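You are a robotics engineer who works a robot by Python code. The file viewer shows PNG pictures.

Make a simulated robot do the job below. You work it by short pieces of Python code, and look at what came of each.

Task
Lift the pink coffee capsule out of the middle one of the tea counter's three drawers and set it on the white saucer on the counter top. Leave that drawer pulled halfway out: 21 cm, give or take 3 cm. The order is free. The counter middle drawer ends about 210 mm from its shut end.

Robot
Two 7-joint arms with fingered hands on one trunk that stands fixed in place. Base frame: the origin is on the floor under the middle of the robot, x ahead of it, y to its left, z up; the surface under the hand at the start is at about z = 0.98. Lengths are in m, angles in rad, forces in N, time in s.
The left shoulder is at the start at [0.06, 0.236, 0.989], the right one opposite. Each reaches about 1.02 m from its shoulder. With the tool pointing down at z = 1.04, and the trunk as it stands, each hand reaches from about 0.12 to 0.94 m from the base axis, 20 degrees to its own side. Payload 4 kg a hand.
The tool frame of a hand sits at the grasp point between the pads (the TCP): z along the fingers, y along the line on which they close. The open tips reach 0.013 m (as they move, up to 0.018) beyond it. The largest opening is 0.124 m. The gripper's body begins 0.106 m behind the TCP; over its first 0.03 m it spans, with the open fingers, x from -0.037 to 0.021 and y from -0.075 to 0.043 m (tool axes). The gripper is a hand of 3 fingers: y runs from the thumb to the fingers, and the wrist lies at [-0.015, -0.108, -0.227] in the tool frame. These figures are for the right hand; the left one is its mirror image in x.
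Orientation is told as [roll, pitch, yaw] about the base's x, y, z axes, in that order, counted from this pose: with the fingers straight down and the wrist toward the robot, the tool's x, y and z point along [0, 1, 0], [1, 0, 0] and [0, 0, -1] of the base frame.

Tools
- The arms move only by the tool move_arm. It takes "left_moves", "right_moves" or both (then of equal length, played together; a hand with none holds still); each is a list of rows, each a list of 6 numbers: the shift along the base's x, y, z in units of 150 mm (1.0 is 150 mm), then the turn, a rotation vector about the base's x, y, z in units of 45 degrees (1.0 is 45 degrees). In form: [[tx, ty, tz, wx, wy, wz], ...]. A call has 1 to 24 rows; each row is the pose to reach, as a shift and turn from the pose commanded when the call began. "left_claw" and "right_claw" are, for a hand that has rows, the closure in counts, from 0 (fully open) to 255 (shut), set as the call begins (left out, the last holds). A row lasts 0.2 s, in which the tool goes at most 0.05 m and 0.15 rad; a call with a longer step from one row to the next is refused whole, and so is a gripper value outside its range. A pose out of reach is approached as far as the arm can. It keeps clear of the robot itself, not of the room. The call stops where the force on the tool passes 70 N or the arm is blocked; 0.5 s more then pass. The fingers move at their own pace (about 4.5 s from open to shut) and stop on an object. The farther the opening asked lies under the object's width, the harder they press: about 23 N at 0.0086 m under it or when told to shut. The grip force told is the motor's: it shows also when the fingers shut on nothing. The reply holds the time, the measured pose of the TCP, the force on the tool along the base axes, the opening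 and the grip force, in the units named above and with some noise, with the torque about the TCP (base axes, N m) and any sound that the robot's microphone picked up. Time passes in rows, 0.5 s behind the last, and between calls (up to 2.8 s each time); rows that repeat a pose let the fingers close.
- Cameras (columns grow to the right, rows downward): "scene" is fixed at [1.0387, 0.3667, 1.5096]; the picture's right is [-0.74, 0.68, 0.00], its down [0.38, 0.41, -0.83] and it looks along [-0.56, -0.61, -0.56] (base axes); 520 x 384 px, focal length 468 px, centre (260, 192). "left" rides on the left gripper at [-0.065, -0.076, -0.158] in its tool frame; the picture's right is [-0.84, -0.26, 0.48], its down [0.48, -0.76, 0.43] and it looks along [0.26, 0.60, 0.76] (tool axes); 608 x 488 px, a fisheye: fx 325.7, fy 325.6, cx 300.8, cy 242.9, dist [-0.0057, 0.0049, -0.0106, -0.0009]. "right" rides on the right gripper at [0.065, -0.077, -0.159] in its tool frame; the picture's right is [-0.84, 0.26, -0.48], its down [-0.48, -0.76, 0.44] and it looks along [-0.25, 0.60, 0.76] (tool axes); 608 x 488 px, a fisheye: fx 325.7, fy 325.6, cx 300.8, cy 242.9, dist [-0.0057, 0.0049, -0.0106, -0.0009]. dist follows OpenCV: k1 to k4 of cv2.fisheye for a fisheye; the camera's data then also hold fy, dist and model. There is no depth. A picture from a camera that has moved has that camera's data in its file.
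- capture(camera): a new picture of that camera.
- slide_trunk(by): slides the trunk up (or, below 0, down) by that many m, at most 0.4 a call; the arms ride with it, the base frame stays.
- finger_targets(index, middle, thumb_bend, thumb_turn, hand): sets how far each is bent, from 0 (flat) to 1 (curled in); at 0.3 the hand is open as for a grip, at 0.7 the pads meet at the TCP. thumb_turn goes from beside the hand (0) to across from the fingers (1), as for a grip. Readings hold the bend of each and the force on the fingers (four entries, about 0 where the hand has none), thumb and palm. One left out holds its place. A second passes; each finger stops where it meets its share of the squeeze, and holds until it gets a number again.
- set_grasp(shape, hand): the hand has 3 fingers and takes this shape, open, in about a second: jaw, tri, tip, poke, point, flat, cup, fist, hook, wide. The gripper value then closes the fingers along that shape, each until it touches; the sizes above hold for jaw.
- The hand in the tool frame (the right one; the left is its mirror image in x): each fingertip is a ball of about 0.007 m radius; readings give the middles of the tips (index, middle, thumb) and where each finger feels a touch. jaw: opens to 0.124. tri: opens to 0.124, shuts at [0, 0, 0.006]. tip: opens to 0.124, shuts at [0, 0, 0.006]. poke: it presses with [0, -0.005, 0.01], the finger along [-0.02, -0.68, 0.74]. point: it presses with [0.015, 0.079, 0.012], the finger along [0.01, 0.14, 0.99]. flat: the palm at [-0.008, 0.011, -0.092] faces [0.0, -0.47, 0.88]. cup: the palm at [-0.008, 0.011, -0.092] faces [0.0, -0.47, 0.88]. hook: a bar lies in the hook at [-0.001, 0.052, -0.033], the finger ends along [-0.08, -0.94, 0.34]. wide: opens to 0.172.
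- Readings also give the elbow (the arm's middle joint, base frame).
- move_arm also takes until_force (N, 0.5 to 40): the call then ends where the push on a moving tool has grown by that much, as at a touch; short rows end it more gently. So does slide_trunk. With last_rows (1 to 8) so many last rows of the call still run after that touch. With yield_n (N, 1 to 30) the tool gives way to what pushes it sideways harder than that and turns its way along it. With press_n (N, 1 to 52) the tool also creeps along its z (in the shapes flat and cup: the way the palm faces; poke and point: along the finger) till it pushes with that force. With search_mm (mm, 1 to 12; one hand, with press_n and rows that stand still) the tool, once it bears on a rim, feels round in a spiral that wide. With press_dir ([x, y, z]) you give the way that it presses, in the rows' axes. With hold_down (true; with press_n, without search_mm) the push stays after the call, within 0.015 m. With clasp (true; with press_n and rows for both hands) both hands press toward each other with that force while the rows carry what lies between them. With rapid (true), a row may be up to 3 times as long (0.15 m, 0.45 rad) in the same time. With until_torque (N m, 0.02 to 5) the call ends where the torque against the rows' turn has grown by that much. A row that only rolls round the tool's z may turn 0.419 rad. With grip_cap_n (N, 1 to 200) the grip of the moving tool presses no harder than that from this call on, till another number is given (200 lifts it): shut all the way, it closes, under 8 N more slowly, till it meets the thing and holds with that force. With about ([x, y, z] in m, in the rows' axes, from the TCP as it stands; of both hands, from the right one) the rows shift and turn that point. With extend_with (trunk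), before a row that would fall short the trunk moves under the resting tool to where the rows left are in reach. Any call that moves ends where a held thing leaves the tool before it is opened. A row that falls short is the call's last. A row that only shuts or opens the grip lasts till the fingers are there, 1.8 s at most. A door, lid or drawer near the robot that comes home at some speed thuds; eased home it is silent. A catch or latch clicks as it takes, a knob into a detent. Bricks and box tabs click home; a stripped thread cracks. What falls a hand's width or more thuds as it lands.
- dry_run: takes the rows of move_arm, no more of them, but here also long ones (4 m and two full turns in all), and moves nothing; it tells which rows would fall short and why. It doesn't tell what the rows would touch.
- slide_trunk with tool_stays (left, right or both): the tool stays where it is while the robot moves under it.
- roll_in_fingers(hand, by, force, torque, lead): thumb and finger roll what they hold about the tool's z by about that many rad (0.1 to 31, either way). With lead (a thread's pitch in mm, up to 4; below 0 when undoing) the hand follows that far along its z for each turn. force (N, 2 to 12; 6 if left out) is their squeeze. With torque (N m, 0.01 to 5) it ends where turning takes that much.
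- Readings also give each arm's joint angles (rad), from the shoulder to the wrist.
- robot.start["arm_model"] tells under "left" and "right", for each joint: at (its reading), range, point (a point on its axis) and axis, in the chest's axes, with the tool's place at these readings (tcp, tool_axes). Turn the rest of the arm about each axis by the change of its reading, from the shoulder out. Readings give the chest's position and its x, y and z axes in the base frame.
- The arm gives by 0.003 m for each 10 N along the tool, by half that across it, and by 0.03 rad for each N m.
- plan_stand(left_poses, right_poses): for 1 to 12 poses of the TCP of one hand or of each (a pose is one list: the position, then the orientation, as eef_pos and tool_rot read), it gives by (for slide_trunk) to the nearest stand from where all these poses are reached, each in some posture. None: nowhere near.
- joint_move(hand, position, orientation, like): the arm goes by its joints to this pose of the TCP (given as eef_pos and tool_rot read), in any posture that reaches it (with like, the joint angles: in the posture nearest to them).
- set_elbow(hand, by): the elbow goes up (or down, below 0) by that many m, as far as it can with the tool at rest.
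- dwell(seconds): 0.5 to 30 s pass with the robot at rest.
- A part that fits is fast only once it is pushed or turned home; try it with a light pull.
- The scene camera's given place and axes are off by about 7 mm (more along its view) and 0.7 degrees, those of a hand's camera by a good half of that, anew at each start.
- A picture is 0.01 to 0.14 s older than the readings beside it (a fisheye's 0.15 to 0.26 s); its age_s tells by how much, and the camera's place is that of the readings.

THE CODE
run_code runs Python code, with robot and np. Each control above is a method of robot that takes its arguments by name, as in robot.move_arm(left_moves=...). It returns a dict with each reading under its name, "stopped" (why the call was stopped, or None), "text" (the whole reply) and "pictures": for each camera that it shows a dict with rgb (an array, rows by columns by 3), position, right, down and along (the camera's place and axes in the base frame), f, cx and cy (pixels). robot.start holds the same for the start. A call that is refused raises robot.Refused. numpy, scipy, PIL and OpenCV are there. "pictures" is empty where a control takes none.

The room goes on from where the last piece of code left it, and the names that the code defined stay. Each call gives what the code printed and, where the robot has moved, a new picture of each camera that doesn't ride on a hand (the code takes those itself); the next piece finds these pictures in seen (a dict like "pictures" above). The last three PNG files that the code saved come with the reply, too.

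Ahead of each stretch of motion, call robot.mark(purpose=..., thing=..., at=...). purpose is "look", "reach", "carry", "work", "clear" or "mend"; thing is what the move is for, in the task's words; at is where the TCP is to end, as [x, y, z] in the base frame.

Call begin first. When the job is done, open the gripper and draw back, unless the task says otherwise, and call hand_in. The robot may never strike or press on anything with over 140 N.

Request:
begin()

```text
The code runs in /workdir/runs/start0.
time_s: 0.0
left_eef_pos: [0.6356, 0.0519, 1.238]
left_tool_rot: [0.001, 0.002, 0.0]
left_wrist_force: [0.3, -0.3, 0.6]
left_torque: [0.02, -0.04, -0.01]
left_finger_gap: 0.1236
left_finger_force: 0.0
left_shape: jaw
left_bend: [0.3, 0.3, 0.3, 0.98]
left_finger forces: [0.1, 0.1, 0.1, 0.0, 0.1, 0.1]
left_fingertips: [[-0.008, 0.0685, 0.0048], [0.0095, 0.0688, 0.0054], [0.0003, -0.069, 0.0023]]
left_joint angles: [-0.586, 0.414, 0.028, 1.15, -0.66, 1.234, 0.606]
left_elbow: [0.2238, 0.2512, 1.3537]
right_eef_pos: [0.5423, -0.4678, 1.1601]
right_tool_rot: [0.001, 0.001, 0.0]
right_wrist_force: [0.1, -0.9, 0.5]
right_torque: [-0.04, 0.01, 0.01]
right_finger_gap: 0.1236
right_finger_force: 0.0
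right_shape: jaw
right_bend: [0.3, 0.3, 0.3, 0.98]
right_finger forces: [0.1, 0.0, 0.0, 0.1, 0.0, 0.1]
right_fingertips: [[0.008, 0.0696, 0.0051], [-0.0088, 0.0686, 0.0048], [0.0001, -0.0693, 0.002]]
right_joint angles: [0.209, -0.061, -0.033, 1.573, -0.155, 0.922, -0.314]
right_elbow: [0.0757, -0.3794, 1.3631]
trunk travel left (down, up): [-0.352, 0.238]
chest position: [0.0004, -0.0011, 0.9895]
chest axes: [[1.0, 0.0002, -0.0015], [-0.0002, 1.0, 0.0008], [0.0015, -0.0008, 1.0]]
at 0 s; pictures: scene
```

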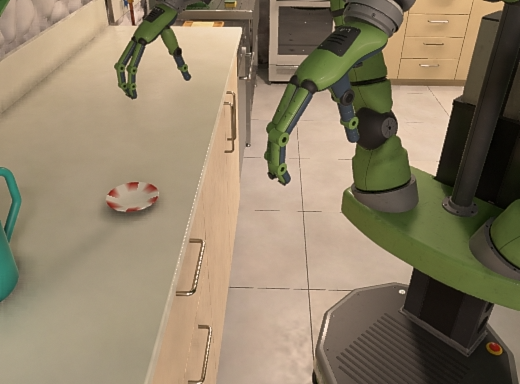

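```python
from PIL import Image
import cv2
print(robot.start.keys())
def save(p,name,scale=1,crop=None):
    im=Image.fromarray(np.asarray(p['rgb']).astype(np.uint8))
    if crop: im=im.crop(crop)
    if scale!=1: im=im.resize((int(im.width*scale),int(im.height*scale)),Image.LANCZOS)
    im.save(name)
def cap(c):
    r=robot.capture(camera=c); return r['pictures'][c]
S0=cap('scene');L0=cap('left');R0=cap('right')
save(S0,'s.png',2.5);save(L0,'l.png',2);save(R0,'r.png',2)
for p in (S0,L0,R0): print({k:v for k,v in p.items() if k!='rgb'})
print(robot.start['arm_model'])
```

```text
dict_keys(['stopped', 'text', 'time_s', 'left_eef_pos', 'left_tool_rot', 'left_wrist_force', 'left_torque', 'left_finger_gap', 'left_finger_force', 'left_shape', 'left_bend', 'left_finger forces', 'left_fingertips', 'left_joint angles', 'left_elbow', 'right_eef_pos', 'right_tool_rot', 'right_wrist_force', 'right_torque', 'right_finger_gap', 'right_finger_force', 'right_shape', 'right_bend', 'right_finger forces', 'right_fingertips', 'right_joint angles', 'right_elbow', 'trunk travel left (down, up)', 'chest position', 'chest axes', 'pictures', 'arm_model'])
{'position': array([1.0387, 0.3667, 1.5096]), 'right': array([-0.7378,  0.6751,  0.    ]), 'down': array([ 0.3789,  0.4141, -0.8277]), 'along': array([-0.5587, -0.6106, -0.5612]), 'f': 468.3, 'cx': 260.0, 'cy': 192.0, 'age_s': 0.051}
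{'position': array([ 0.5593, -0.0135,  1.3963]), 'right': array([-0.2567, -0.8365, -0.4841]), 'down': array([-0.76  ,  0.4842, -0.4335]), 'along': array([ 0.5971,  0.2567, -0.76  ]), 'f': 325.7, 'cx': 300.8, 'cy': 242.9, 'fy': 325.6, 'dist': array([-0.0057,  0.0049, -0.0106, -0.0009]), 'model': 'fisheye', 'age_s': 0.163}
{'position': array([ 0.4656, -0.4024,  1.3213]), 'right': array([ 0.2573, -0.8374,  0.4822]), 'down': array([-0.7598, -0.4836, -0.4344]), 'along': array([ 0.597 , -0.2546, -0.7608]), 'f': 325.7, 'cx': 300.8, 'cy': 242.9, 'fy': 325.6, 'dist': array([-0.0057,  0.0049, -0.0106, -0.0009]), 'model': 'fisheye', 'age_s': 0.226}
{'left': {'at': [-0.58713, 0.41329, 0.02705, 1.15052, -0.65939, 1.2343, 0.60563], 'range': [[-2.25147, 2.25147], [-1.46608, 2.05949], [-2.56563, 2.56563], [0.03491, 2.56563], [-2.86234, 2.86234], [-2.00713, 2.00713], [-3.00197, 3.00197]], 'point': [[0.0588, 0.1772, -0.1614], [0.0585, 0.2364, 0.0002], [0.0982, 0.249, 0.112], [0.2202, 0.2535, 0.3651], [0.3174, 0.2036, 0.4262], [0.5241, 0.068, 0.4781], [0.5663, 0.068, 0.4223]], 'axis': [[-0.0014, 0.3437, 0.9391], [0.5544, 0.7818, -0.2853], [-0.3329, -0.1058, -0.937], [0.5749, 0.7649, -0.2906], [-0.8183, 0.537, -0.2053], [0.4538, 0.8226, 0.3428], [-0.6034, 0.0005, 0.7975]], 'slides': [False, False, False, False, False, False, False], 'tcp': [0.6321, 0.0528, 0.2516], 'tool_axes': [[-0.0002, 1.0, -0.0008], [1.0, 0.0002, 0.002], [0.002, -0.0008, -1.0]]}, 'right': {'at': [0.20996, -0.06039, -0.03246, 1.57237, -0.15464, 0.92101, -0.31346], 'range': [[-2.25147, 2.25147], [-1.46608, 2.05949], [-2.56563, 2.56563], [0.03491, 2.56563], [-2.86234, 2.86234], [-2.00713, 2.00713], [-3.00197, 3.00197]], 'point': [[0.0587, -0.1759, -0.1611], [0.0585, -0.2348, 0.0006], [0.0513, -0.2741, 0.1129], [0.0725, -0.3755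, 0.3742], [0.1854, -0.4176, 0.4082], [0.4302, -0.4796, 0.4018], [0.4724, -0.4796, 0.346]], 'axis': [[0.0014, 0.3422, -0.9397], [0.2079, 0.919, 0.335], [-0.0605, -0.3297, 0.9422], [0.2394, 0.9115, 0.3344], [0.9691, -0.2453, -0.0252], [0.2457, 0.9515, 0.1853], [0.6034, -0.0005, -0.7975]], 'slides': [False, False, False, False, False, False, False], 'tcp': [0.5382, -0.4647, 0.1753], 'tool_axes': [[-0.0002, 1.0, -0.0008], [1.0, 0.0002, 0.002], [0.002, -0.0008, -1.0]]}}
at 0 s; pictures: s.png, l.png, r.png
```

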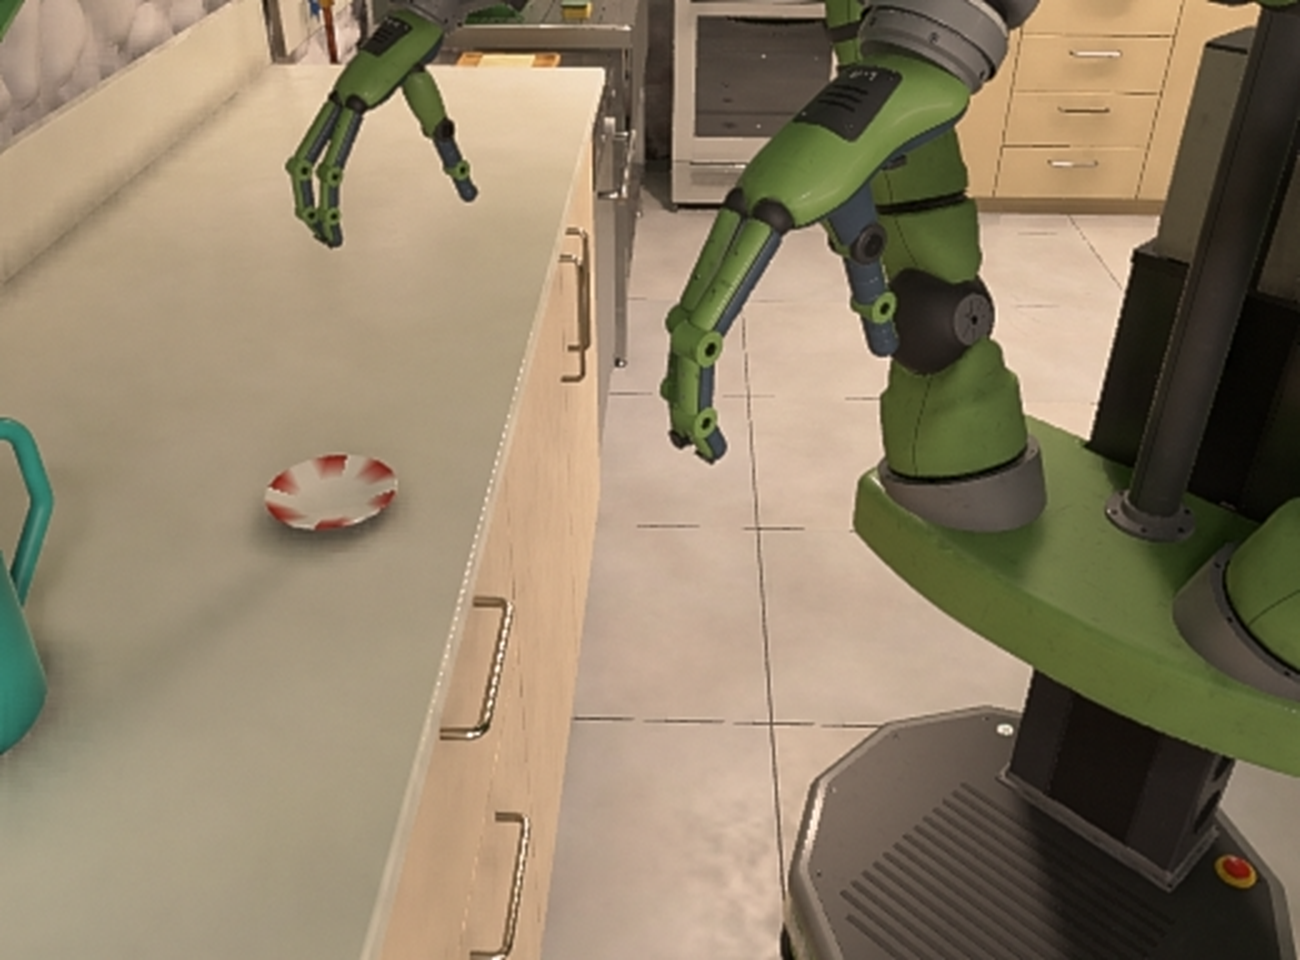

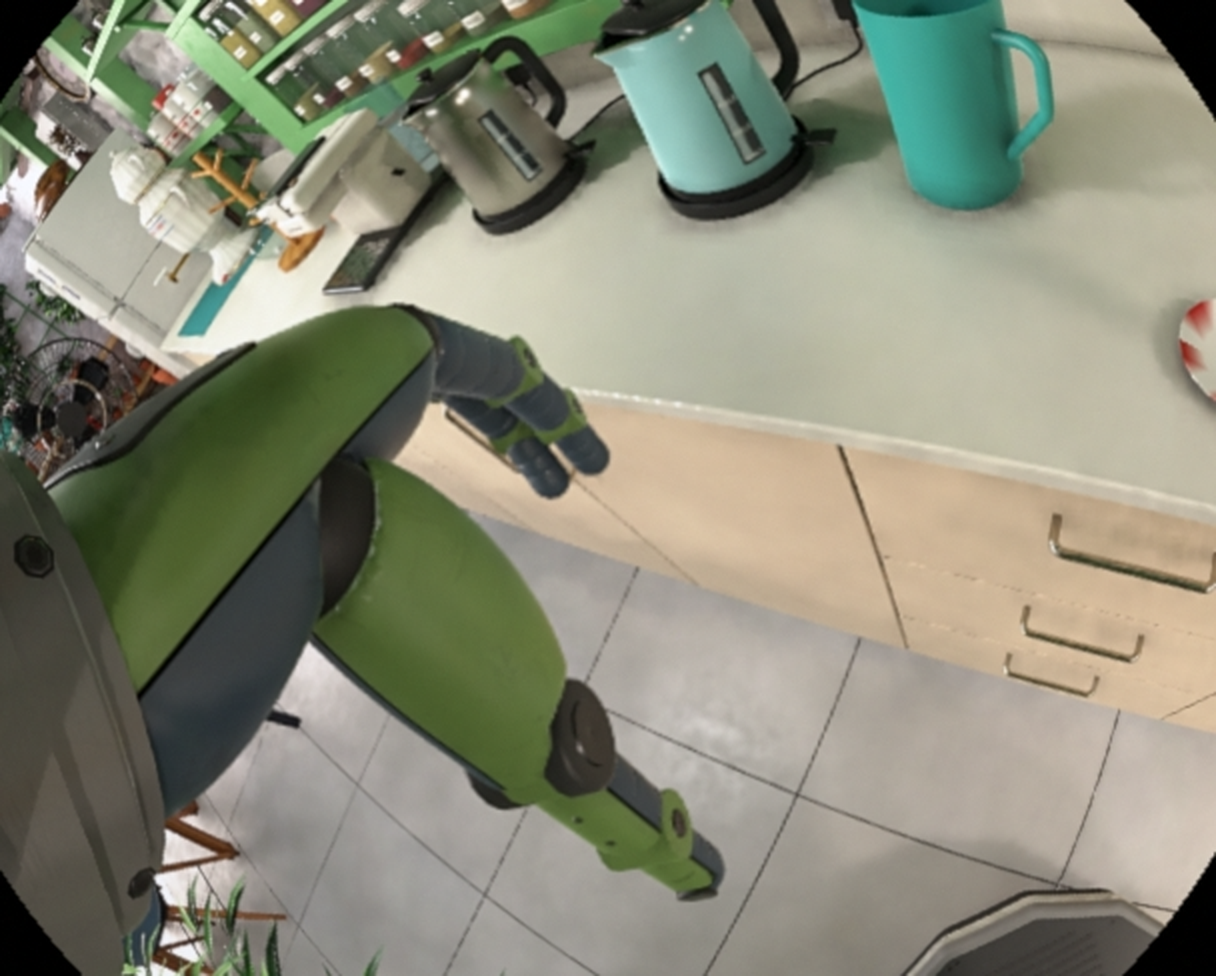

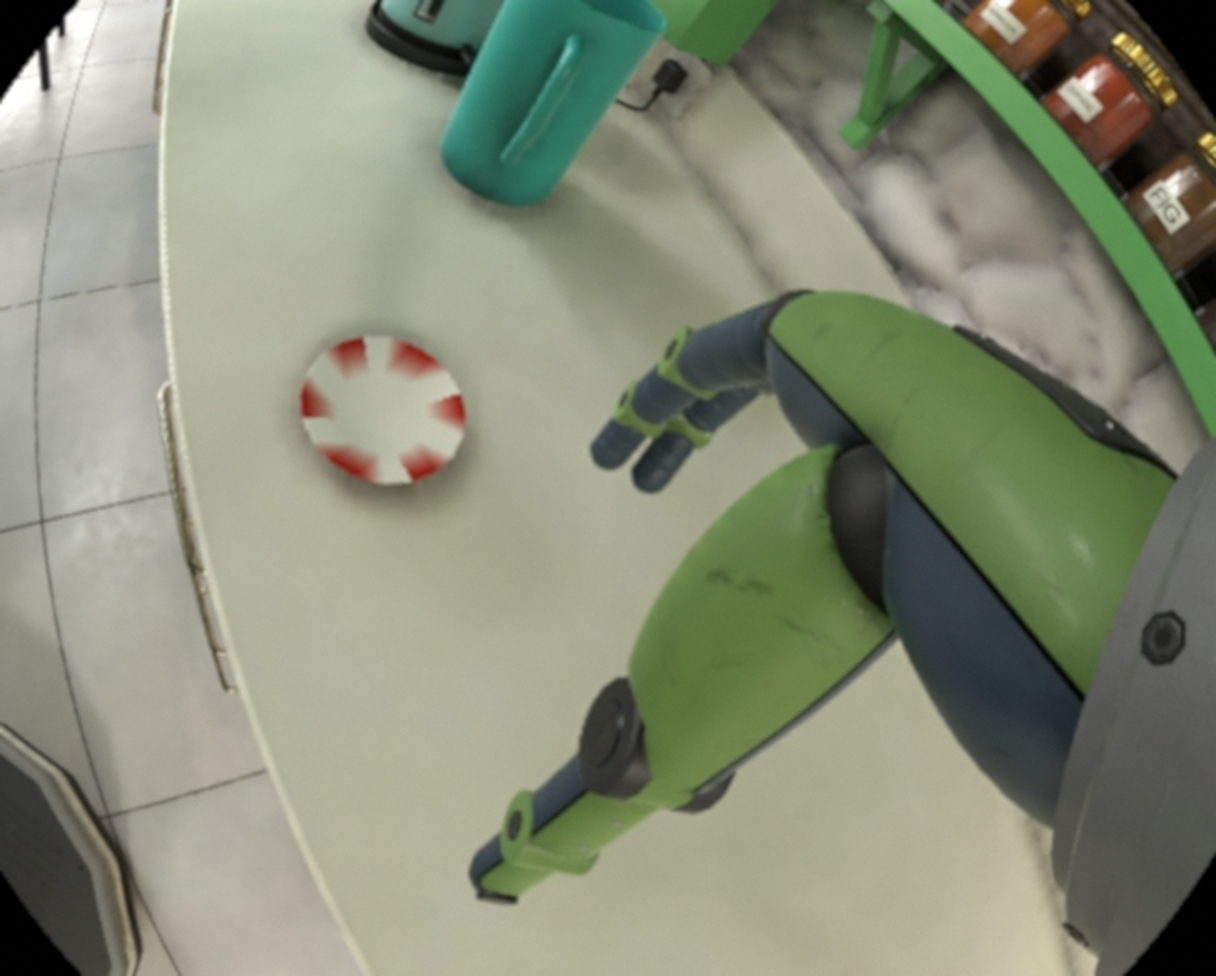

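```python
from scipy.spatial.transform import Rotation as Rot
def ray(p,u,v):
    x=(u-p['cx'])/p['f']; y=(v-p['cy'])/p.get('fy',p['f'])
    if p.get('model')=='fisheye':
        k=p['dist']; td=np.hypot(x,y); t=td
        for i in range(20):
            f=t*(1+k[0]*t**2+k[1]*t**4+k[2]*t**6+k[3]*t**8)-td
            t-=f/(1+3*k[0]*t**2+5*k[1]*t**4+7*k[2]*t**6+9*k[3]*t**8)
        d=np.array([x/td*np.sin(t),y/td*np.sin(t),np.cos(t)])
    else: d=np.array([x,y,1.])
    d=d[0]*p['right']+d[1]*p['down']+d[2]*p['along']
    return np.array(p['position']),d/np.linalg.norm(d)
def proj(p,X):
    d=np.asarray(X)-p['position']; x,y,z=d@p['right'],d@p['down'],d@p['along']
    if p.get('model')=='fisheye':
        k=p['dist']; r=np.hypot(x,y); t=np.arctan2(r,z)
        td=t*(1+k[0]*t**2+k[1]*t**4+k[2]*t**6+k[3]*t**8)
        return np.array([p['cx']+p['f']*td*x/r,p['cy']+p['fy']*td*y/r]).T
    return np.array([p['cx']+p['f']*x/z,p['cy']+p['f']*y/z]).T
def onz(p,u,v,z):
    o,d=ray(p,u,v); return o+d*(z-o[2])/d[2]
def tri(*obs):
    A=np.zeros((3,3));b=np.zeros(3)
    rs=[ray(*o) for o in obs]
    for o,d in rs:
        M=np.eye(3)-np.outer(d,d);A+=M;b+=M@o
    X=np.linalg.solve(A,b)
    return X,[float(np.linalg.norm(np.cross(X-o,d))) for o,d in rs]
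np.set_printoptions(precision=4,suppress=True)
save(S0,'s.png',6,(140,220,260,384));save(L0,'l.png',6,(430,220,608,380));
print('saucer',tri((S0,331/2.5,492/2.5),(R0,383/2,410/2)))
for u,v in [(603,70),(540,335),(450,655),(365,955)]: print(onz(S0,u/2.5,v/2.5,.98))
for u,v in [(600,392),(850,430),(1200,503)]: print(onz(L0,u/2,v/2,.98))
for u,v in [(165,200),(200,560),(300,850)]: print(onz(R0,u/2,v/2,.98))
```

```text
saucer (array([ 0.7057, -0.3667,  0.9768]), [0.004918165692344242, 0.004918165692344227])
[-0.253 -1.161  0.98 ]
[ 0.4195 -0.4708  0.98  ]
[ 0.7479 -0.1467  0.98  ]
[0.9056 0.0084 0.98  ]
[0.9828 0.0993 0.98  ]
[ 0.8151 -0.0697  0.98  ]
[ 0.6255 -0.2592  0.98  ]
[ 0.7605 -0.1282  0.98  ]
[ 0.5574 -0.3203  0.98  ]
[ 0.4473 -0.4307  0.98  ]
at 0 s; pictures: s.png, l.png
```

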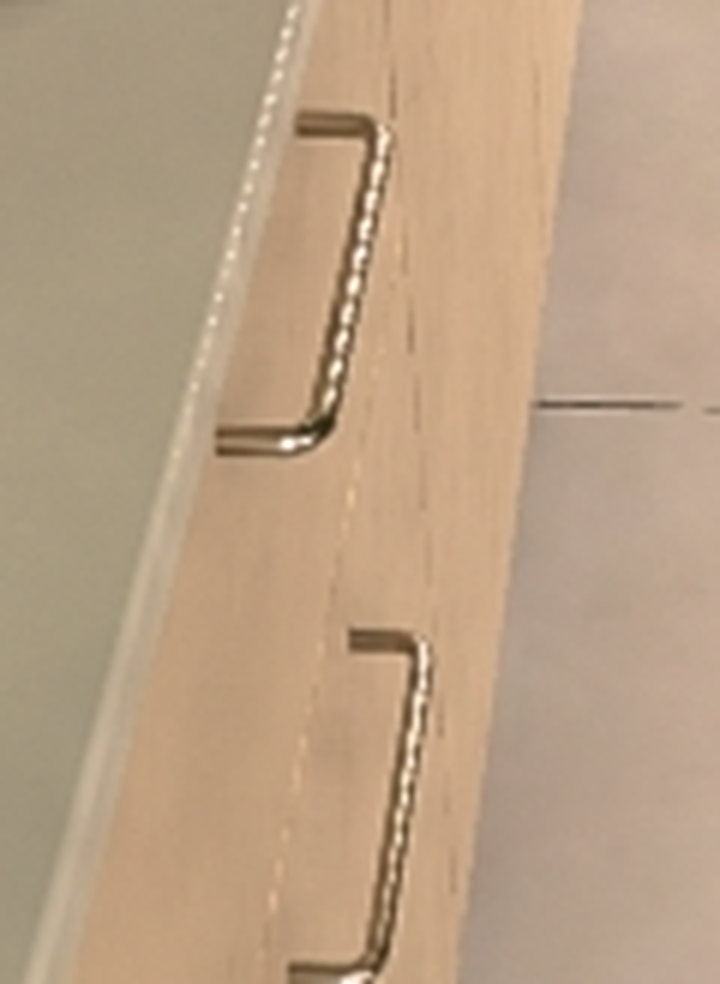

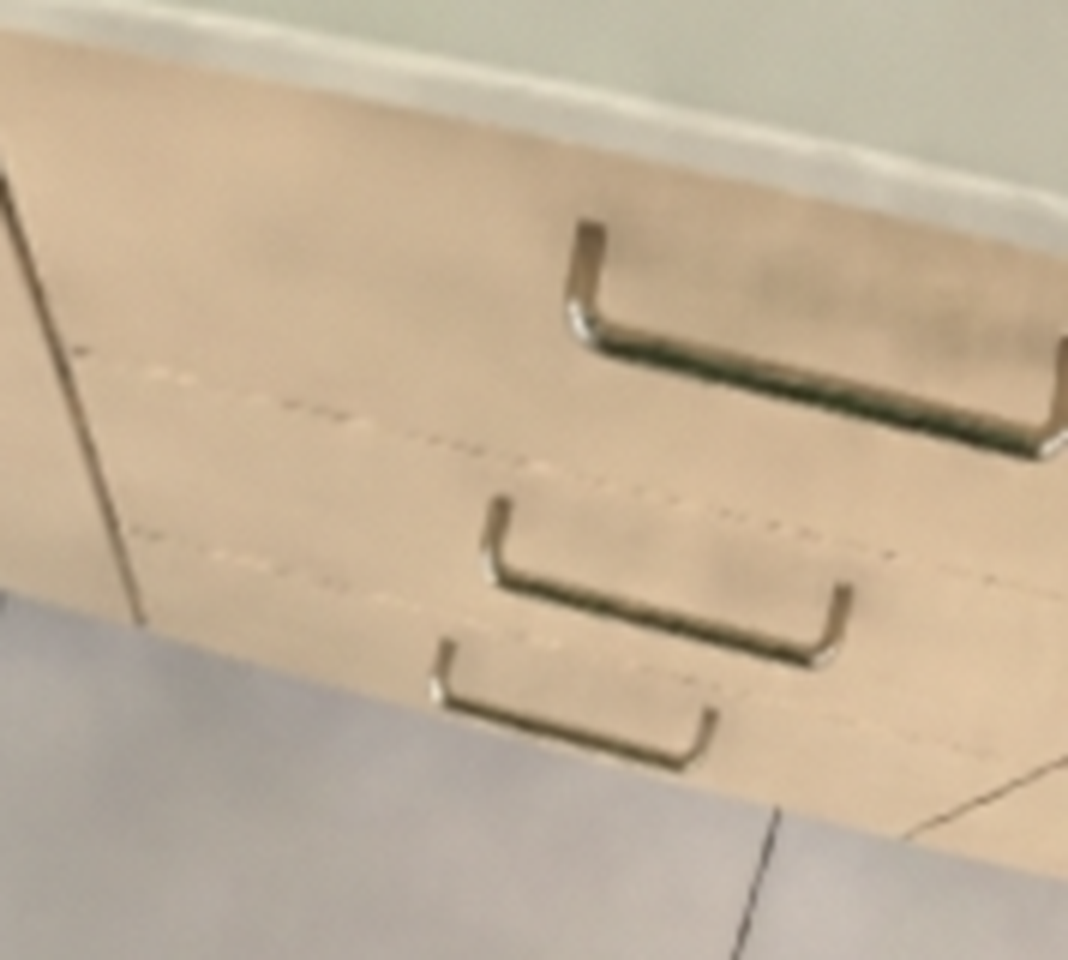

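```python
s=lambda u,v:(S0,140+u/6-.5,220+v/6-.5); l=lambda u,v:(L0,430+u/6-.5,220+v/6-.5)
P={}
for n,a,b in [('top near root',s(217,440),l(592,224)),('top near corner',s(315,435),l(583,330)),('top far corner',s(378,128),l(1052,440)),
 ('mid near root',s(290,975),l(499,499)),('mid near corner',s(372,972),l(492,573)),('mid far root',s(350,640),l(844,588)),('mid far corner',s(420,645),l(822,654))]:
    P[n]=tri(a,b);print(n,P[n])
E=np.array([[0.4195,-0.4708],[.7479,-.1467],[.9056,.0084],[.9828,.0993],[.8151,-.0697],[.6255,-.2592],[.7605,-.1282],[.5574,-.3203],[.4473,-.4307]])
for g in (E[:3],E[3:6],E[6:]):
    d=g[0]-g[2];print(np.degrees(np.arctan(d[1]/d[0])))
a=np.radians(44.8); T=np.array([np.cos(a),np.sin(a),0]); N=np.array([-np.sin(a),np.cos(a),0]);Z=np.array([0,0,1.])
C=np.array([T,N,Z])
print(E@N[:2])
for n in P: print(n,C@P[n][0])
def onn(o_,n):
    o,d=ray(*o_); return o+d*(n-o@N)/(d@N)
for n,b in [('gap top-mid left',l(75,350)),('gap mid-bot left',l(120,528)),('gap',l(890,553)),('bot root',l(448,642)),('right edge',l(905,836)),('right edge',l(1060,760)),('left edge',l(143,625))]:
    print(n,C@onn(b,-.645))
print('saucer',C@np.array([.7057,-.3667,.977]))
print('shoulders',C@np.array([.06,.236,.989]),C@np.array([.06,-.236,.989]))
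print('hands',C@robot.start['left_eef_pos'],C@robot.start['right_eef_pos'])
```

```text
top near root (array([ 0.7229, -0.2169,  0.8338]), [0.0036586323318439726, 0.0036586323318440884])
top near corner (array([ 0.6976, -0.1967,  0.8335]), [0.004477080854646213, 0.004477080854646229])
top far corner (array([ 0.5855, -0.3144,  0.8265]), [0.004219838438335323, 0.004219838438335479])
mid near root (array([ 0.7232, -0.2154,  0.5459]), [0.005424505832459546, 0.0054245058324594786])
mid near corner (array([ 0.6976, -0.1977,  0.5416]), [0.0056652479861353305, 0.005665247986135301])
mid far root (array([ 0.6049, -0.3397,  0.5319]), [0.005894881009038839, 0.00589488100903883])
mid far corner (array([ 0.5862, -0.3139,  0.5366]), [0.0057403787895781684, 0.005740378789578276])
44.59045463005536
45.09605318665068
44.00438016305379
[-0.6297 -0.6311 -0.6322 -0.6221 -0.6238 -0.6247 -0.6268 -0.62   -0.6208]
top near root [ 0.3601 -0.6633  0.8338]
top near corner [ 0.3563 -0.6311  0.8335]
top far corner [ 0.1939 -0.6357  0.8265]
mid near root [ 0.3614 -0.6625  0.5459]
mid near corner [ 0.3557 -0.6318  0.5416]
mid far root [ 0.1898 -0.6673  0.5319]
mid far corner [ 0.1948 -0.6358  0.5366]
gap top-mid left [ 0.5505 -0.645   0.6379]
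gap mid-bot left [ 0.5551 -0.645   0.3549]
gap [ 0.1998 -0.645   0.6443]
bot root [ 0.3617 -0.645   0.3039]
right edge [ 0.0082 -0.645   0.1084]
right edge [ 0.011  -0.645   0.3974]
left edge [ 0.5588 -0.645   0.1045]
saucer [ 0.2424 -0.7575  0.977 ]
shoulders [0.2089 0.1252 0.989 ] [-0.1237 -0.2097  0.989 ]
hands [ 0.4876 -0.411   1.238 ] [ 0.0552 -0.7141  1.1601]
at 0 s; pictures: none, as the robot has not moved
```

```python
R00=np.array([[0,1,0],[1,0,0],[0,0,-1.]]).T
def Rof(rpy): return Rot.from_euler('xyz',rpy).as_matrix()@R00
def rpyof(R): return Rot.from_matrix(R@R00.T).as_euler('xyz')
def B(t,n,z): return C.T@np.array([t,n,z])
AM=robot.start['arm_model']
def fk(h,q,chest=np.array([0.0004,-0.0011,0.9895])):
    m=AM[h];R=np.eye(3);p=np.zeros(3);pts=[]
    for i in range(7):
        ax=np.array(m['axis'][i]);ax/=np.linalg.norm(ax);pt=np.array(m['point'][i])
        pts.append(R@pt+p+chest)
        Ri=Rot.from_rotvec(ax*(q[i]-m['at'][i])).as_matrix()
        p=p+R@(pt-Ri@pt);R=R@Ri
    return R@np.array(m['tcp'])+p+chest,R@np.array(m['tool_axes']).T,np.array(pts)
from scipy.optimize import least_squares
def ik(h,p,R,q0,dz=0,w=.01):
    ch=np.array([0.0004,-0.0011,0.9895+dz]);rg=np.array(AM[h]['range'])
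    def f(q):
        a,b,_=fk(h,q,ch);return np.r_[a-p,.3*Rot.from_matrix(b@R.T).as_rotvec(),w*(q-q0)]
    r=least_squares(f,np.clip(q0,rg[:,0]+.03,rg[:,1]-.03),bounds=(rg[:,0]+.02,rg[:,1]-.02))
    return r.x,np.linalg.norm(r.fun[:6]),fk(h,r.x,ch)[2]
yawD=a-np.pi/2
barT=np.array([.001,.052,-.033])
for tilt in (20,28,37):
    rpy=[0,-np.radians(90-tilt),yawD];R=Rof(rpy)
    poses=[list(B(.277,n,z)-R@barT)+rpy for n,z in[(-.632,.60),(-.632,.54),(-.42,.54),(-.30,.54)]]
    print(tilt,robot.plan_stand(left_poses=poses)['text'])
    for dz in (0,-.1,-.2):
        q=np.array(robot.start['left_joint angles'])
        for ps in poses:
            q,e,pts=ik('left',np.array(ps[:3]),R,q,dz);print(dz,q.round(2),round(e,4),C@pts[3],C@pts[5])
for n,b in [('gap top-mid left',l(75,350)),('gap mid-bot left',l(120,528)),('gap',l(890,553)),('bot root',l(448,642)),('right edge',l(905,836))]:
    print(n,C@onn(b,-.664))
for u,v in [(785,920),(815,790),(890,725),(1000,705)]: print('base',[C@onz(S0,u/2.5,v/2.5,z) for z in (.25,.35)])
for u,v in [(865,475),(1030,418)]: print('plate',[C@onz(S0,u/2.5,v/2.5,z) for z in (.78,.82)])
```

```text
20 by: -0.2
0 [-0.13  1.98  0.21  1.03 -0.79 -1.38 -0.29] 0.0013 [ 0.3694 -0.2014  0.8267] [ 0.2919 -0.3959  0.5174]
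0 [-0.24  2.04  0.02  0.94 -0.59 -1.42 -0.17] 0.0263 [ 0.3334 -0.212   0.8168] [ 0.2943 -0.3849  0.4881]
0 [-0.1   1.98 -0.15  1.47 -0.71 -1.94 -0.35] 0.0004 [ 0.3879 -0.1863  0.8168] [ 0.2911 -0.1837  0.4561]
0 [ 0.23  1.96 -0.16  1.68 -1.12 -1.99 -0.62] 0.0004 [ 0.463  -0.1041  0.7856] [ 0.2912 -0.0637  0.4564]
-0.1 [-0.16  1.72  0.24  1.37 -0.7  -1.42 -0.39] 0.0015 [ 0.4067 -0.2144  0.8229] [ 0.2921 -0.396   0.5173]
-0.1 [-0.16  1.87  0.2   1.18 -0.74 -1.42 -0.33] 0.0002 [ 0.3846 -0.2113  0.7679] [ 0.291  -0.3953  0.4566]
-0.1 [ 0.02  1.74  0.02  1.8  -0.9  -1.86 -0.57] 0.0004 [ 0.4598 -0.1675  0.789 ] [ 0.2912 -0.1837  0.4561]
-0.1 [ 0.2   1.75 -0.1   2.01 -1.16 -1.99 -0.75] 0.0003 [ 0.5014 -0.1127  0.7612] [ 0.2912 -0.0636  0.4564]
-0.2 [-0.27  1.48  0.19  1.59 -0.55 -1.45 -0.36] 0.0016 [ 0.4037 -0.2205  0.8276] [ 0.2922 -0.3961  0.5174]
-0.2 [-0.26  1.61  0.16  1.47 -0.58 -1.48 -0.34] 0.0001 [ 0.3938 -0.2276  0.774 ] [ 0.291  -0.3953  0.4565]
-0.2 [-0.13  1.51  0.    2.06 -0.76 -1.93 -0.54] 0.0003 [ 0.4515 -0.1909  0.7936] [ 0.2912 -0.1837  0.4563]
-0.2 [ 0.15  1.54 -0.04  2.28 -1.14 -1.99 -0.83] 0.0004 [ 0.522  -0.1169  0.7454] [ 0.2913 -0.0637  0.4565]
28 by: -0.2
0 [-0.16  1.87  0.18  1.2  -0.68 -1.31 -0.33] 0.0014 [ 0.3838 -0.2118  0.8681] [ 0.292  -0.3867  0.551 ]
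0 [-0.17  2.04  0.13  0.95 -0.7  -1.29 -0.24] 0.0005 [ 0.3508 -0.2013  0.8099] [ 0.291  -0.3858  0.4907]
0 [ 0.02  1.89 -0.05  1.61 -0.82 -1.76 -0.47] 0.0004 [ 0.4334 -0.1655  0.8351] [ 0.2912 -0.1743  0.4898]
0 [ 0.12  1.91 -0.21  1.81 -0.96 -1.99 -0.58] 0.0002 [ 0.4563 -0.134   0.8154] [ 0.2911 -0.0542  0.4901]
-0.1 [-0.25  1.62  0.15  1.49 -0.54 -1.36 -0.35] 0.0015 [ 0.3959 -0.2264  0.8721] [ 0.2921 -0.3868  0.5511]
-0.1 [-0.24  1.76  0.12  1.33 -0.58 -1.37 -0.31] 0.0001 [ 0.3812 -0.2266  0.8159] [ 0.291  -0.386   0.4903]
-0.1 [-0.09  1.66 -0.04  1.92 -0.73 -1.84 -0.5 ] 0.0003 [ 0.4436 -0.1914  0.8306] [ 0.2912 -0.1743  0.49  ]
-0.1 [ 0.1   1.69 -0.14  2.12 -1.01 -1.99 -0.7 ] 0.0003 [ 0.4913 -0.139   0.794 ] [ 0.2912 -0.0543  0.4902]
-0.2 [-0.37  1.38  0.09  1.68 -0.4  -1.37 -0.29] 0.0016 [ 0.3801 -0.2244  0.8759] [ 0.2921 -0.3869  0.5513]
-0.2 [-0.35  1.52  0.06  1.58 -0.44 -1.4  -0.28] 0.0001 [ 0.375  -0.2359  0.8218] [ 0.291  -0.386   0.4902]
-0.2 [-0.24  1.43 -0.07  2.16 -0.6  -1.89 -0.44] 0.0003 [ 0.4243 -0.2067  0.8376] [ 0.2912 -0.1743  0.4901]
-0.2 [ 0.05  1.47 -0.09  2.38 -0.97 -1.99 -0.75] 0.0006 [ 0.506  -0.14    0.7839] [ 0.2914 -0.0544  0.4904]
37 by: -0.1
0 [-0.26  1.75  0.09  1.34 -0.51 -1.24 -0.31] 0.0015 [ 0.3771 -0.2296  0.9203] [ 0.2921 -0.3821  0.5901]
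0 [-0.24  1.91  0.06  1.14 -0.54 -1.22 -0.26] 0.0002 [ 0.3572 -0.2217  0.8606] [ 0.291  -0.3812  0.5294]
0 [-0.09  1.81 -0.1   1.75 -0.66 -1.71 -0.43] 0.0004 [ 0.4243 -0.1908  0.8774] [ 0.2912 -0.1695  0.529 ]
0 [-0.01  1.85 -0.25  1.94 -0.78 -1.97 -0.52] 0.0002 [ 0.4412 -0.1671  0.8504] [ 0.2911 -0.0494  0.5292]
-0.1 [-0.37  1.51  0.04  1.59 -0.38 -1.27 -0.27] 0.0016 [ 0.3706 -0.2375  0.9256] [ 0.2921 -0.3822  0.5903]
-0.1 [-0.35  1.65  0.02  1.45 -0.41 -1.29 -0.25] 0.0001 [ 0.3627 -0.2421  0.8685] [ 0.291  -0.3812  0.5293]
-0.1 [-0.23  1.58 -0.11  2.03 -0.55 -1.79 -0.39] 0.0003 [ 0.4144 -0.2161  0.8787] [ 0.2912 -0.1696  0.5291]
-0.1 [-0.05  1.63 -0.2   2.23 -0.8  -1.99 -0.6 ] 0.0004 [ 0.4649 -0.1752  0.8353] [ 0.2912 -0.0496  0.5294]
-0.2 [-0.49  1.28 -0.02  1.76 -0.29 -1.23 -0.2 ] 0.0017 [ 0.3504 -0.2229  0.9233] [ 0.2921 -0.3822  0.5904]
-0.2 [-0.46  1.42 -0.03  1.67 -0.31 -1.28 -0.2 ] 0.0001 [ 0.3491 -0.2394  0.8699] [ 0.291  -0.3812  0.5293]
-0.2 [-0.37  1.34 -0.14  2.25 -0.45 -1.79 -0.32] 0.0004 [ 0.3929 -0.2152  0.8858] [ 0.2912 -0.1696  0.5292]
-0.2 [-0.12  1.4  -0.17  2.48 -0.76 -1.99 -0.6 ] 0.0006 [ 0.4677 -0.1744  0.8344] [ 0.2914 -0.0497  0.5296]
gap top-mid left [ 0.5633 -0.664   0.5782]
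gap mid-bot left [ 0.5683 -0.664   0.2729]
gap [ 0.185  -0.664   0.5851]
bot root [ 0.3597 -0.664   0.2179]
right edge [-0.0217 -0.664   0.007 ]
base [array([ 0.098, -0.348,  0.25 ]), array([ 0.1692, -0.3578,  0.35  ])]
base [array([-0.1102, -0.2969,  0.25  ]), array([-0.0224, -0.3108,  0.35  ])]
base [array([-0.238 , -0.1788,  0.25  ]), array([-0.1401, -0.202 ,  0.35  ])]
base [array([-0.2869, -0.0097,  0.25  ]), array([-0.1851, -0.0464,  0.35  ])]
plate [array([-0.1008, -0.2836,  0.78  ]), array([-0.0407, -0.294 ,  0.82  ])]
plate [array([-0.2341, -0.0723,  0.78  ]), array([-0.1667, -0.0942,  0.82  ])]
at 0 s; pictures: scene
```

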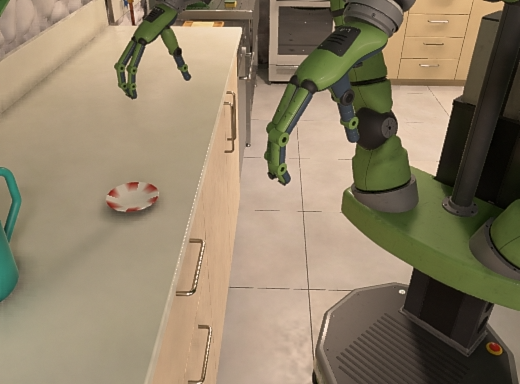

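```python
def avg(c,n=6):
    ps=[cap(c) for i in range(n)];p=dict(ps[0]);p['rgb']=np.mean([x['rgb'] for x in ps],0)
    for k in('position','right','down','along'):p[k]=np.mean([x[k] for x in ps],0)
    return p
S0=avg('scene');L0=avg('left');R0=avg('right')
for p,k,pts in[(S0,2.5,[(773,722),(760,528),(752,397)]),(L0,2,[(797,795),(1058,885)]),(R0,2,[(43,520),(103,816),(38,300)])]:
    print([C@onz(p,u/k-.5,v/k-.5,0) for u,v in pts])
def tips(r,h): return np.array(r[h+'_eef_pos'])+np.array(r[h+'_fingertips'])@Rof(r[h+'_tool_rot']).T
from PIL import ImageDraw
def overlay(p,name,Xs,scale=2,crop=None,rad=3):
    im=Image.fromarray(np.asarray(p['rgb']).astype(np.uint8))
    if crop is None: crop=(0,0,im.width,im.height)
    im=im.crop(crop);im=im.resize((int(im.width*scale),int(im.height*scale)),Image.LANCZOS);d=ImageDraw.Draw(im)
    for X in Xs:
        u,v=(proj(p,X)+.5-crop[:2])*scale;d.ellipse([u-rad,v-rad,u+rad,v+rad],outline='red')
    im.save(name)
st=robot.start
overlay(S0,'s.png',list(tips(st,'left'))+list(tips(st,'right')),4,(100,40,380,220))
overlay(L0,'l.png',tips(st,'left'),2);overlay(R0,'r.png',tips(st,'right'),2)
```

```text
[array([-0.4831, -0.3276,  0.    ]), array([-1.0591, -0.3338,  0.    ]), array([-1.6262, -0.338 ,  0.    ])]
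[array([ 0.6796, -0.2947,  0.    ]), array([ 0.0787, -0.2964,  0.    ])]
[array([ 0.6906, -0.2998,  0.    ]), array([ 0.0898, -0.2853,  0.    ]), array([ 1.2934, -0.2929,  0.    ])]
at 0 s; pictures: s.png, l.png, r.png
```

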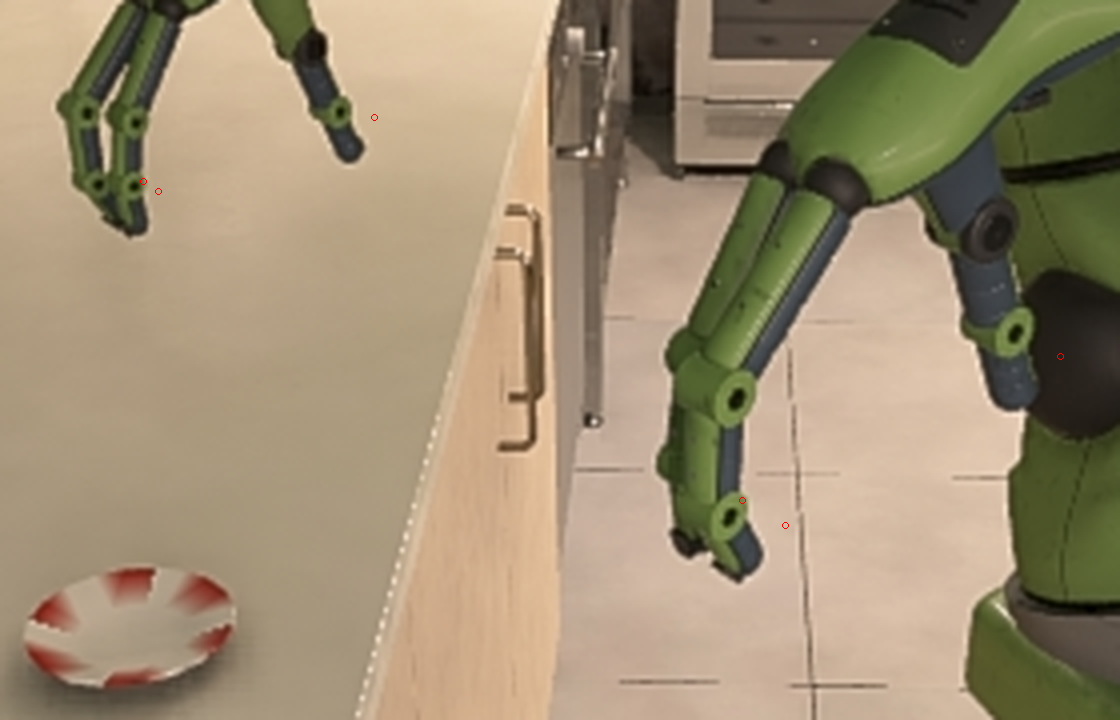

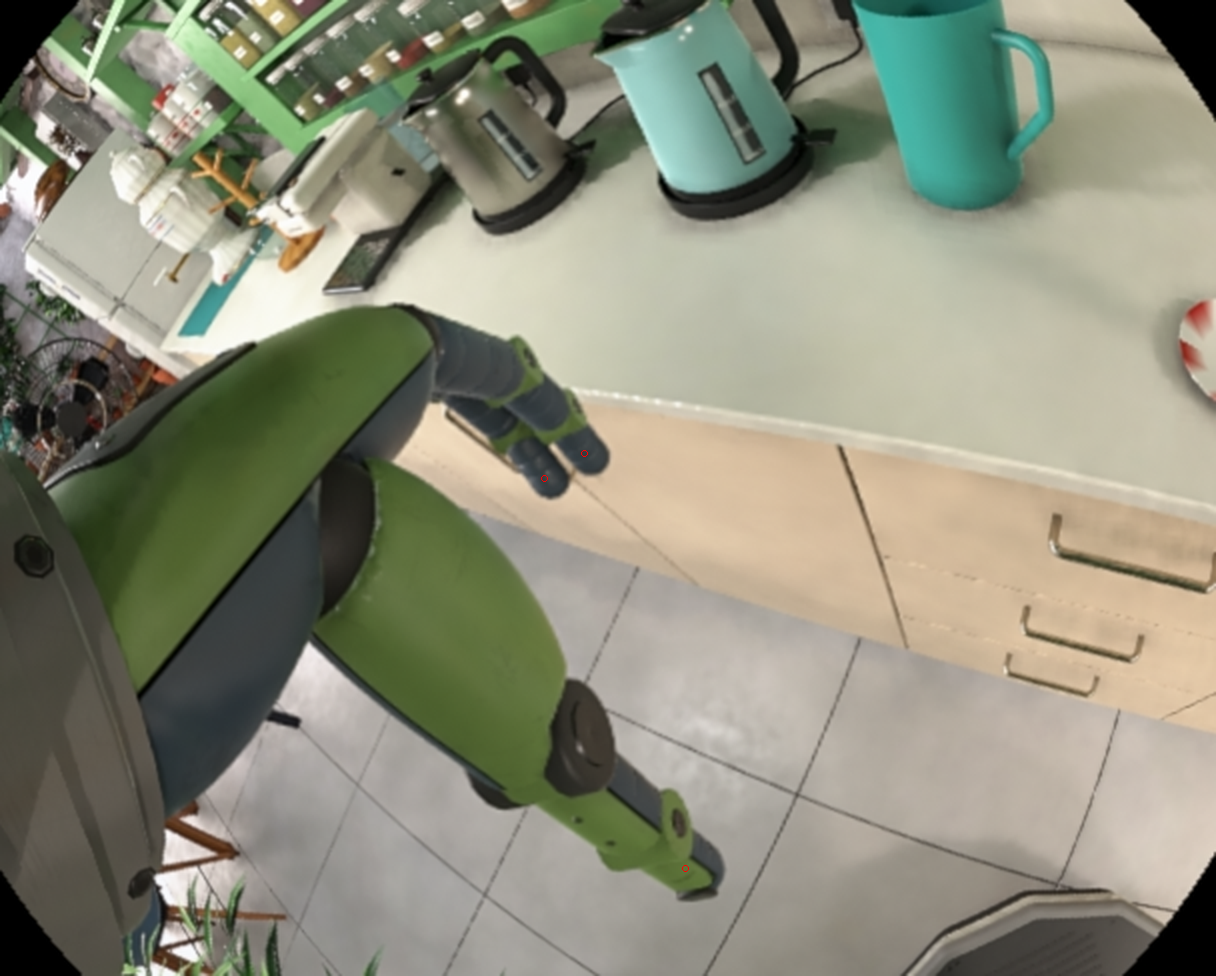

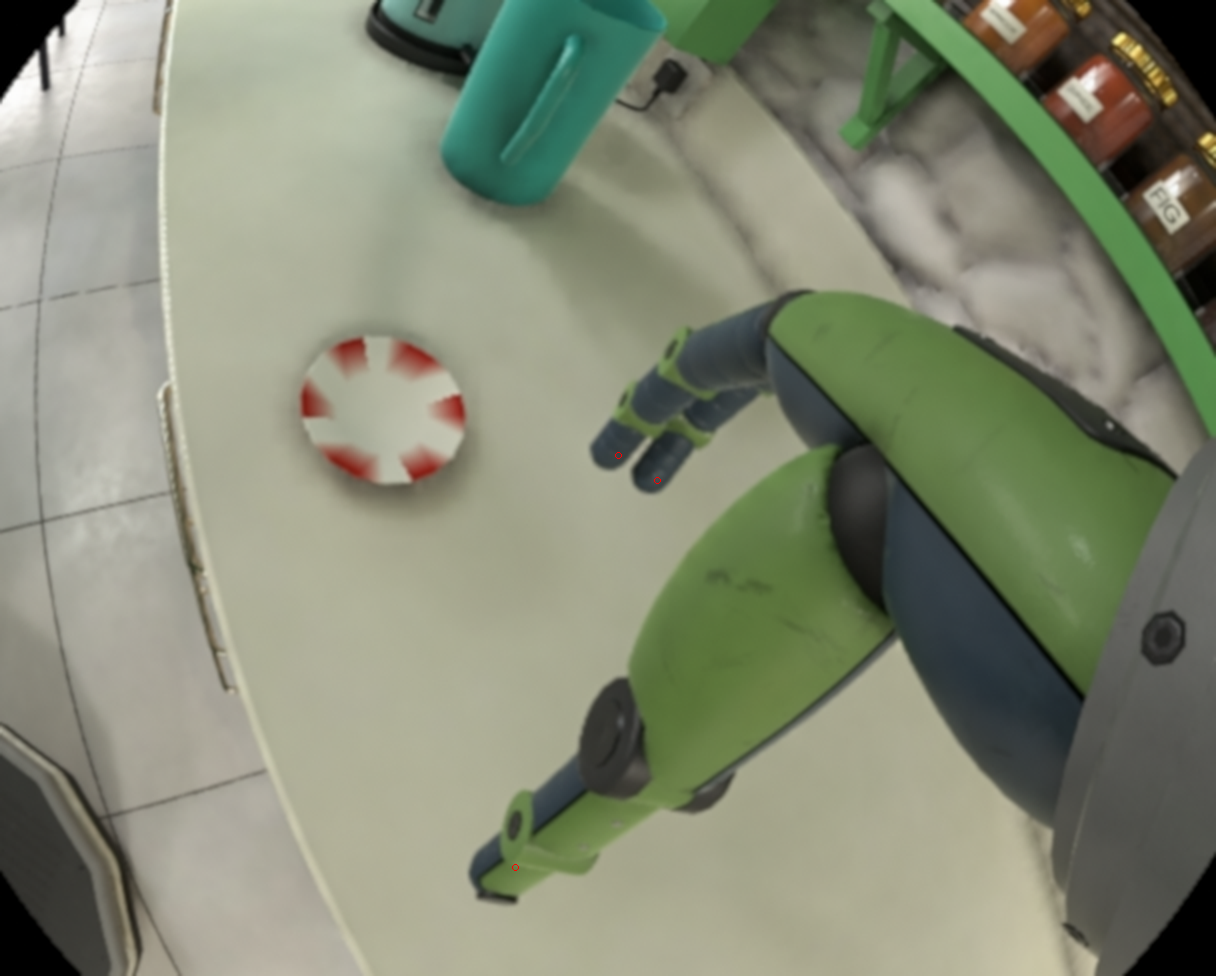

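```python
def adj(p,x):
    q=dict(p);M=np.array([p['right'],p['down'],p['along']]).T
    M2=M@Rot.from_rotvec(x[:3]).as_matrix()
    q['right'],q['down'],q['along']=M2.T;q['position']=p['position']+M@x[3:6];return q
names=['ang','gt','gn','nb','nf','t1','t0','zt','zm','ne','zc','st','sn','sz']
x0=np.r_[np.zeros(18),a,.685,-.295,-.632,-.66,.36,.19,.83,.54,-.626,.98,.2424,-.7575,.99]
tl,tr=tips(st,'left'),tips(st,'right')
extra=[]
def res(x,show=False):
    v=dict(zip(names,x[18:]));an=v['ang']
    Cc=np.array([[np.cos(an),np.sin(an),0],[-np.sin(an),np.cos(an),0],[0,0,1]]);b=lambda *k:Cc.T@np.array(k)
    S,L,R=adj(S0,x[:6]),adj(L0,x[6:12]),adj(R0,x[12:18]);o=[]
    def pt(p,X,uv,sg): 
        e=(proj(p,X)-np.array(uv));o.extend(e/sg)
        if show:print(e.round(1),end=' ')
    def ln(p,X,D,uv,sg):
        oo,d=ray(p,*uv);nn=np.cross(X-oo,D);nn/=np.linalg.norm(nn);o.append(d@nn*p['f']/sg)
        if show:print(round(o[-1]*sg,1),end=' ')
    c=lambda u,w,k,ox=0,oy=0:(ox+u/k-.5,oy+w/k-.5)
    for X,uv in[(tl[1],(740,555)),(tl[2],(1012,388)),(tr[0],(135,222)),(tr[1],(118,213)),(tr[2],(349,149))]:pt(S,X,c(*uv,4,100,40),1.2)
    for X,uv in[(tl[0],(590,456)),(tl[1],(551,479)),(tl[2],(695,869))]:pt(L,X,c(*uv,2),2)
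    for X,uv in[(tr[0],(609,450)),(tr[1],(650,474)),(tr[2],(499,872))]:pt(R,X,c(*uv,2),2)
    for p,k,pts in[(S,2.5,[(773,722,-2),(760,528,-3),(752,397,-4)]),(L,2,[(797,795,0),(1058,885,-1)]),(R,2,[(43,520,0),(103,816,-1),(38,300,1)])]:
        for u,w,i in pts: pt(p,b(v['gt']+.6*i,v['gn'],0),c(u,w,k),.8)
    for uv,k in[((315,440),('t1','nb','zt')),((382,124),('t0','nb','zt')),((290,975),('t1','nf','zm')),((374,978),('t1','nb','zm')),((350,640),('t0','nf','zm')),((424,641),('t0','nb','zm'))]:pt(S,b(*[v[j] for j in k]),c(*uv,6,140,220),.8)
    for uv,k in[((592,226),('t1','nf','zt')),((577,333),('t1','nb','zt')),((1057,449),('t0','nb','zt')),((499,501),('t1','nf','zm')),((487,576),('t1','nb','zm')),((844,590),('t0','nf','zm')),((826,659),('t0','nb','zm'))]:pt(L,b(*[v[j] for j in k]),c(*uv,6,430,220),.7)
    Xe=b(0,v['ne'],v['zc'])
    for uv in[(290,20),(175,460)]:ln(S,Xe,Cc[0],c(*uv,6,140,220),1)
    ln(S,Xe,Cc[0],c(440,400,4,100,40),1)
    for uv in[(250,25),(620,98),(1040,197)]:ln(L,Xe,Cc[0],c(*uv,6,430,220),1)
    for uv in[(165,200),(203,560),(302,850)]:ln(R,Xe,Cc[0],c(*uv,2),1.5)
    Xs=b(v['st'],v['sn'],v['sz']);pt(S,Xs,c(131,627,4,100,40),1);pt(R,Xs,c(383.5,410,2),1)
    for f in extra:f(x,v,b,pt,ln,c,Cc)
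    o.extend(x[:3]/.012);o.extend(x[3:6]/.008)
    for i in(6,12):o.extend(x[i:i+3]/.007);o.extend(x[i+3:i+6]/.004)
    return np.array(o)
def solve():
    global XB,V
    r=least_squares(res,x0);XB=r.x;V=dict(zip(names,XB[18:]));sd=np.sqrt(np.diag(np.linalg.inv(r.jac.T@r.jac)))
    res(XB,True);print('\n',XB[:18].reshape(3,6),r.cost)
    for n,m,e in zip(names,XB[18:],sd[18:]):print(n,round(m,4),round(e,4))
solve()
```

```text
[ 0.3 -0.1] [ 0.2 -0.1] [-0.6  0.1] [-0.2 -0.2] [-0.4 -0.1] [ 0.5 -0. ] [-0.2  0.8] [-0.6 -0.1] [0.7 0.2] [-0.   1.2] [-0.1 -1.1] [0.1 0.4] [-0.  -0.1] [-0.4 -0.6] [0.  0.2] [-0.2 -0. ] [-1.4  0.2] [ 1.  -0.1] [ 0.5 -0.2] [0.1 0.1] [0.4 0.2] [-0.2 -0.2] [-0.3 -0.2] [0.2 0. ] [0.2 0.3] [0.3 0.3] [-0.5 -0.5] [ 0.4 -0. ] [0.7 0.1] [-0.4 -0.4] [-0.4 -0.4] [-0.   0.6] 0.1 -0.8 1.2 -0.1 0.2 -0.1 1.3 -1.0 0.0 [-0.1 -0. ] [-0.  0.] 
 [[ 0.0127  0.0094  0.0008  0.007  -0.001  -0.0102]
 [ 0.0028  0.0001  0.0001 -0.0022 -0.0001 -0.0006]
 [ 0.0035 -0.001  -0.0073  0.0031  0.0022  0.0043]] 12.61336055723392
ang 0.7839 0.0034
gt 0.6819 0.0042
gn -0.2978 0.004
nb -0.6184 0.002
nf -0.6498 0.0023
t1 0.3613 0.0029
t0 0.202 0.0035
zt 0.8563 0.0031
zm 0.5744 0.0048
ne -0.6271 0.0015
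zc 0.9779 0.0046
st 0.2303 0.0031
sn -0.7504 0.0016
sz 0.9889 0.0022
at 0 s; pictures: none, as the robot has not moved
```

```python
a=V['ang'];T=np.array([np.cos(a),np.sin(a),0]); N=np.array([-np.sin(a),np.cos(a),0]);C=np.array([T,N,Z]);yawD=a-np.pi/2
def cal(p,c): i={'scene':0,'left':6,'right':12}[c];return adj(p,XB[i:i+6])
def look(c,n=4): return cal(avg(c,n),c)
def brief(r,h='left'):
    print('stopped',r['stopped'],'t',r['time_s'],'tnz',C@r[h+'_eef_pos'],'rot',r[h+'_tool_rot'],'F tnz',C@r[h+'_wrist_force'],'gap',r[h+'_finger_gap'],r[h+'_finger_force'])
    print(' bend',r[h+'_bend'],'ff',r[h+'_finger forces'],'tips',r[h+'_fingertips'],'q',r[h+'_joint angles'],'elbow',C@r[h+'_elbow'],'chest',r['chest position'])
    for ln_ in r['text'].split('\n'):
        if 'sound' in ln_ or 'touch' in ln_: print(' ',ln_)
Rh=Rof([0,-np.radians(62),yawD]);tm=(V['t0']+V['t1'])/2
robot.mark(purpose='reach',thing='middle drawer handle',at=list(B(tm,V['nb'],V['zm'])-Rh@barT))
r=robot.slide_trunk(by=-.15,tool_stays='right');brief(r);brief(r,'right')
r=robot.set_grasp(shape='hook',hand='left');brief(r)
S1=look('scene');L1=look('left')
overlay(S1,'s.png',tips(r,'left'),5,(230,70,430,270));overlay(L1,'l.png',list(tips(r,'left'))+[B(t,n,V['zm']) for t in(V['t0'],V['t1']) for n in (V['nb'],V['nf'])],2)
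```

```text
stopped None t 2.8 tnz [ 0.4868 -0.4131  1.088 ] rot [0.003, 0.002, 0.0] F tnz [-0.5655 -0.1423  0.3   ] gap 0.1236 0.1
 bend [0.3, 0.3, 0.3, 0.98] ff [0.0, 0.1, 0.1, 0.0, 0.1, 0.1] tips [[-0.008, 0.0685, 0.0048], [0.0095, 0.0688, 0.0054], [0.0003, -0.069, 0.0023]] q [-0.588, 0.414, 0.026, 1.148, -0.658, 1.236, 0.604] elbow [0.3374 0.0199 1.204 ] chest [0.0012, -0.0019, 0.8388]
stopped None t 2.8 tnz [ 0.0537 -0.714   1.1603] rot [0.003, 0.001, 0.0] F tnz [1.1309 0.2846 0.1   ] gap 0.1237 0.1
 bend [0.3, 0.3, 0.3, 0.98] ff [0.1, 0.1, 0.0, 0.1, 0.0, 0.1] tips [[0.008, 0.0696, 0.0051], [-0.0088, 0.0686, 0.0048], [0.0001, -0.0693, 0.002]] q [0.152, 0.063, 0.045, 1.026, -0.216, 1.363, -0.257] elbow [-0.1822 -0.3531  1.2054] chest [0.0012, -0.0019, 0.8388]
stopped None t 4.4 tnz [ 0.4867 -0.4131  1.0876] rot [0.003, 0.002, 0.0] F tnz [-0.4236 -0.4249 -0.8   ] gap 0.0401 0.1
 bend [0.56, 0.5, 1.0, 0.14] ff [0.1, 0.1, 0.0, 0.0, 0.0, 0.0] tips [[-0.0064, 0.0387, -0.0176], [0.0108, 0.044, -0.0088], [-0.0582, 0.0706, -0.0473]] q [-0.588, 0.414, 0.024, 1.15, -0.658, 1.234, 0.604] elbow [0.3374 0.0199 1.204 ] chest [0.0011, -0.0019, 0.8388]
at 4 s; pictures: scene, s.png, l.png
```

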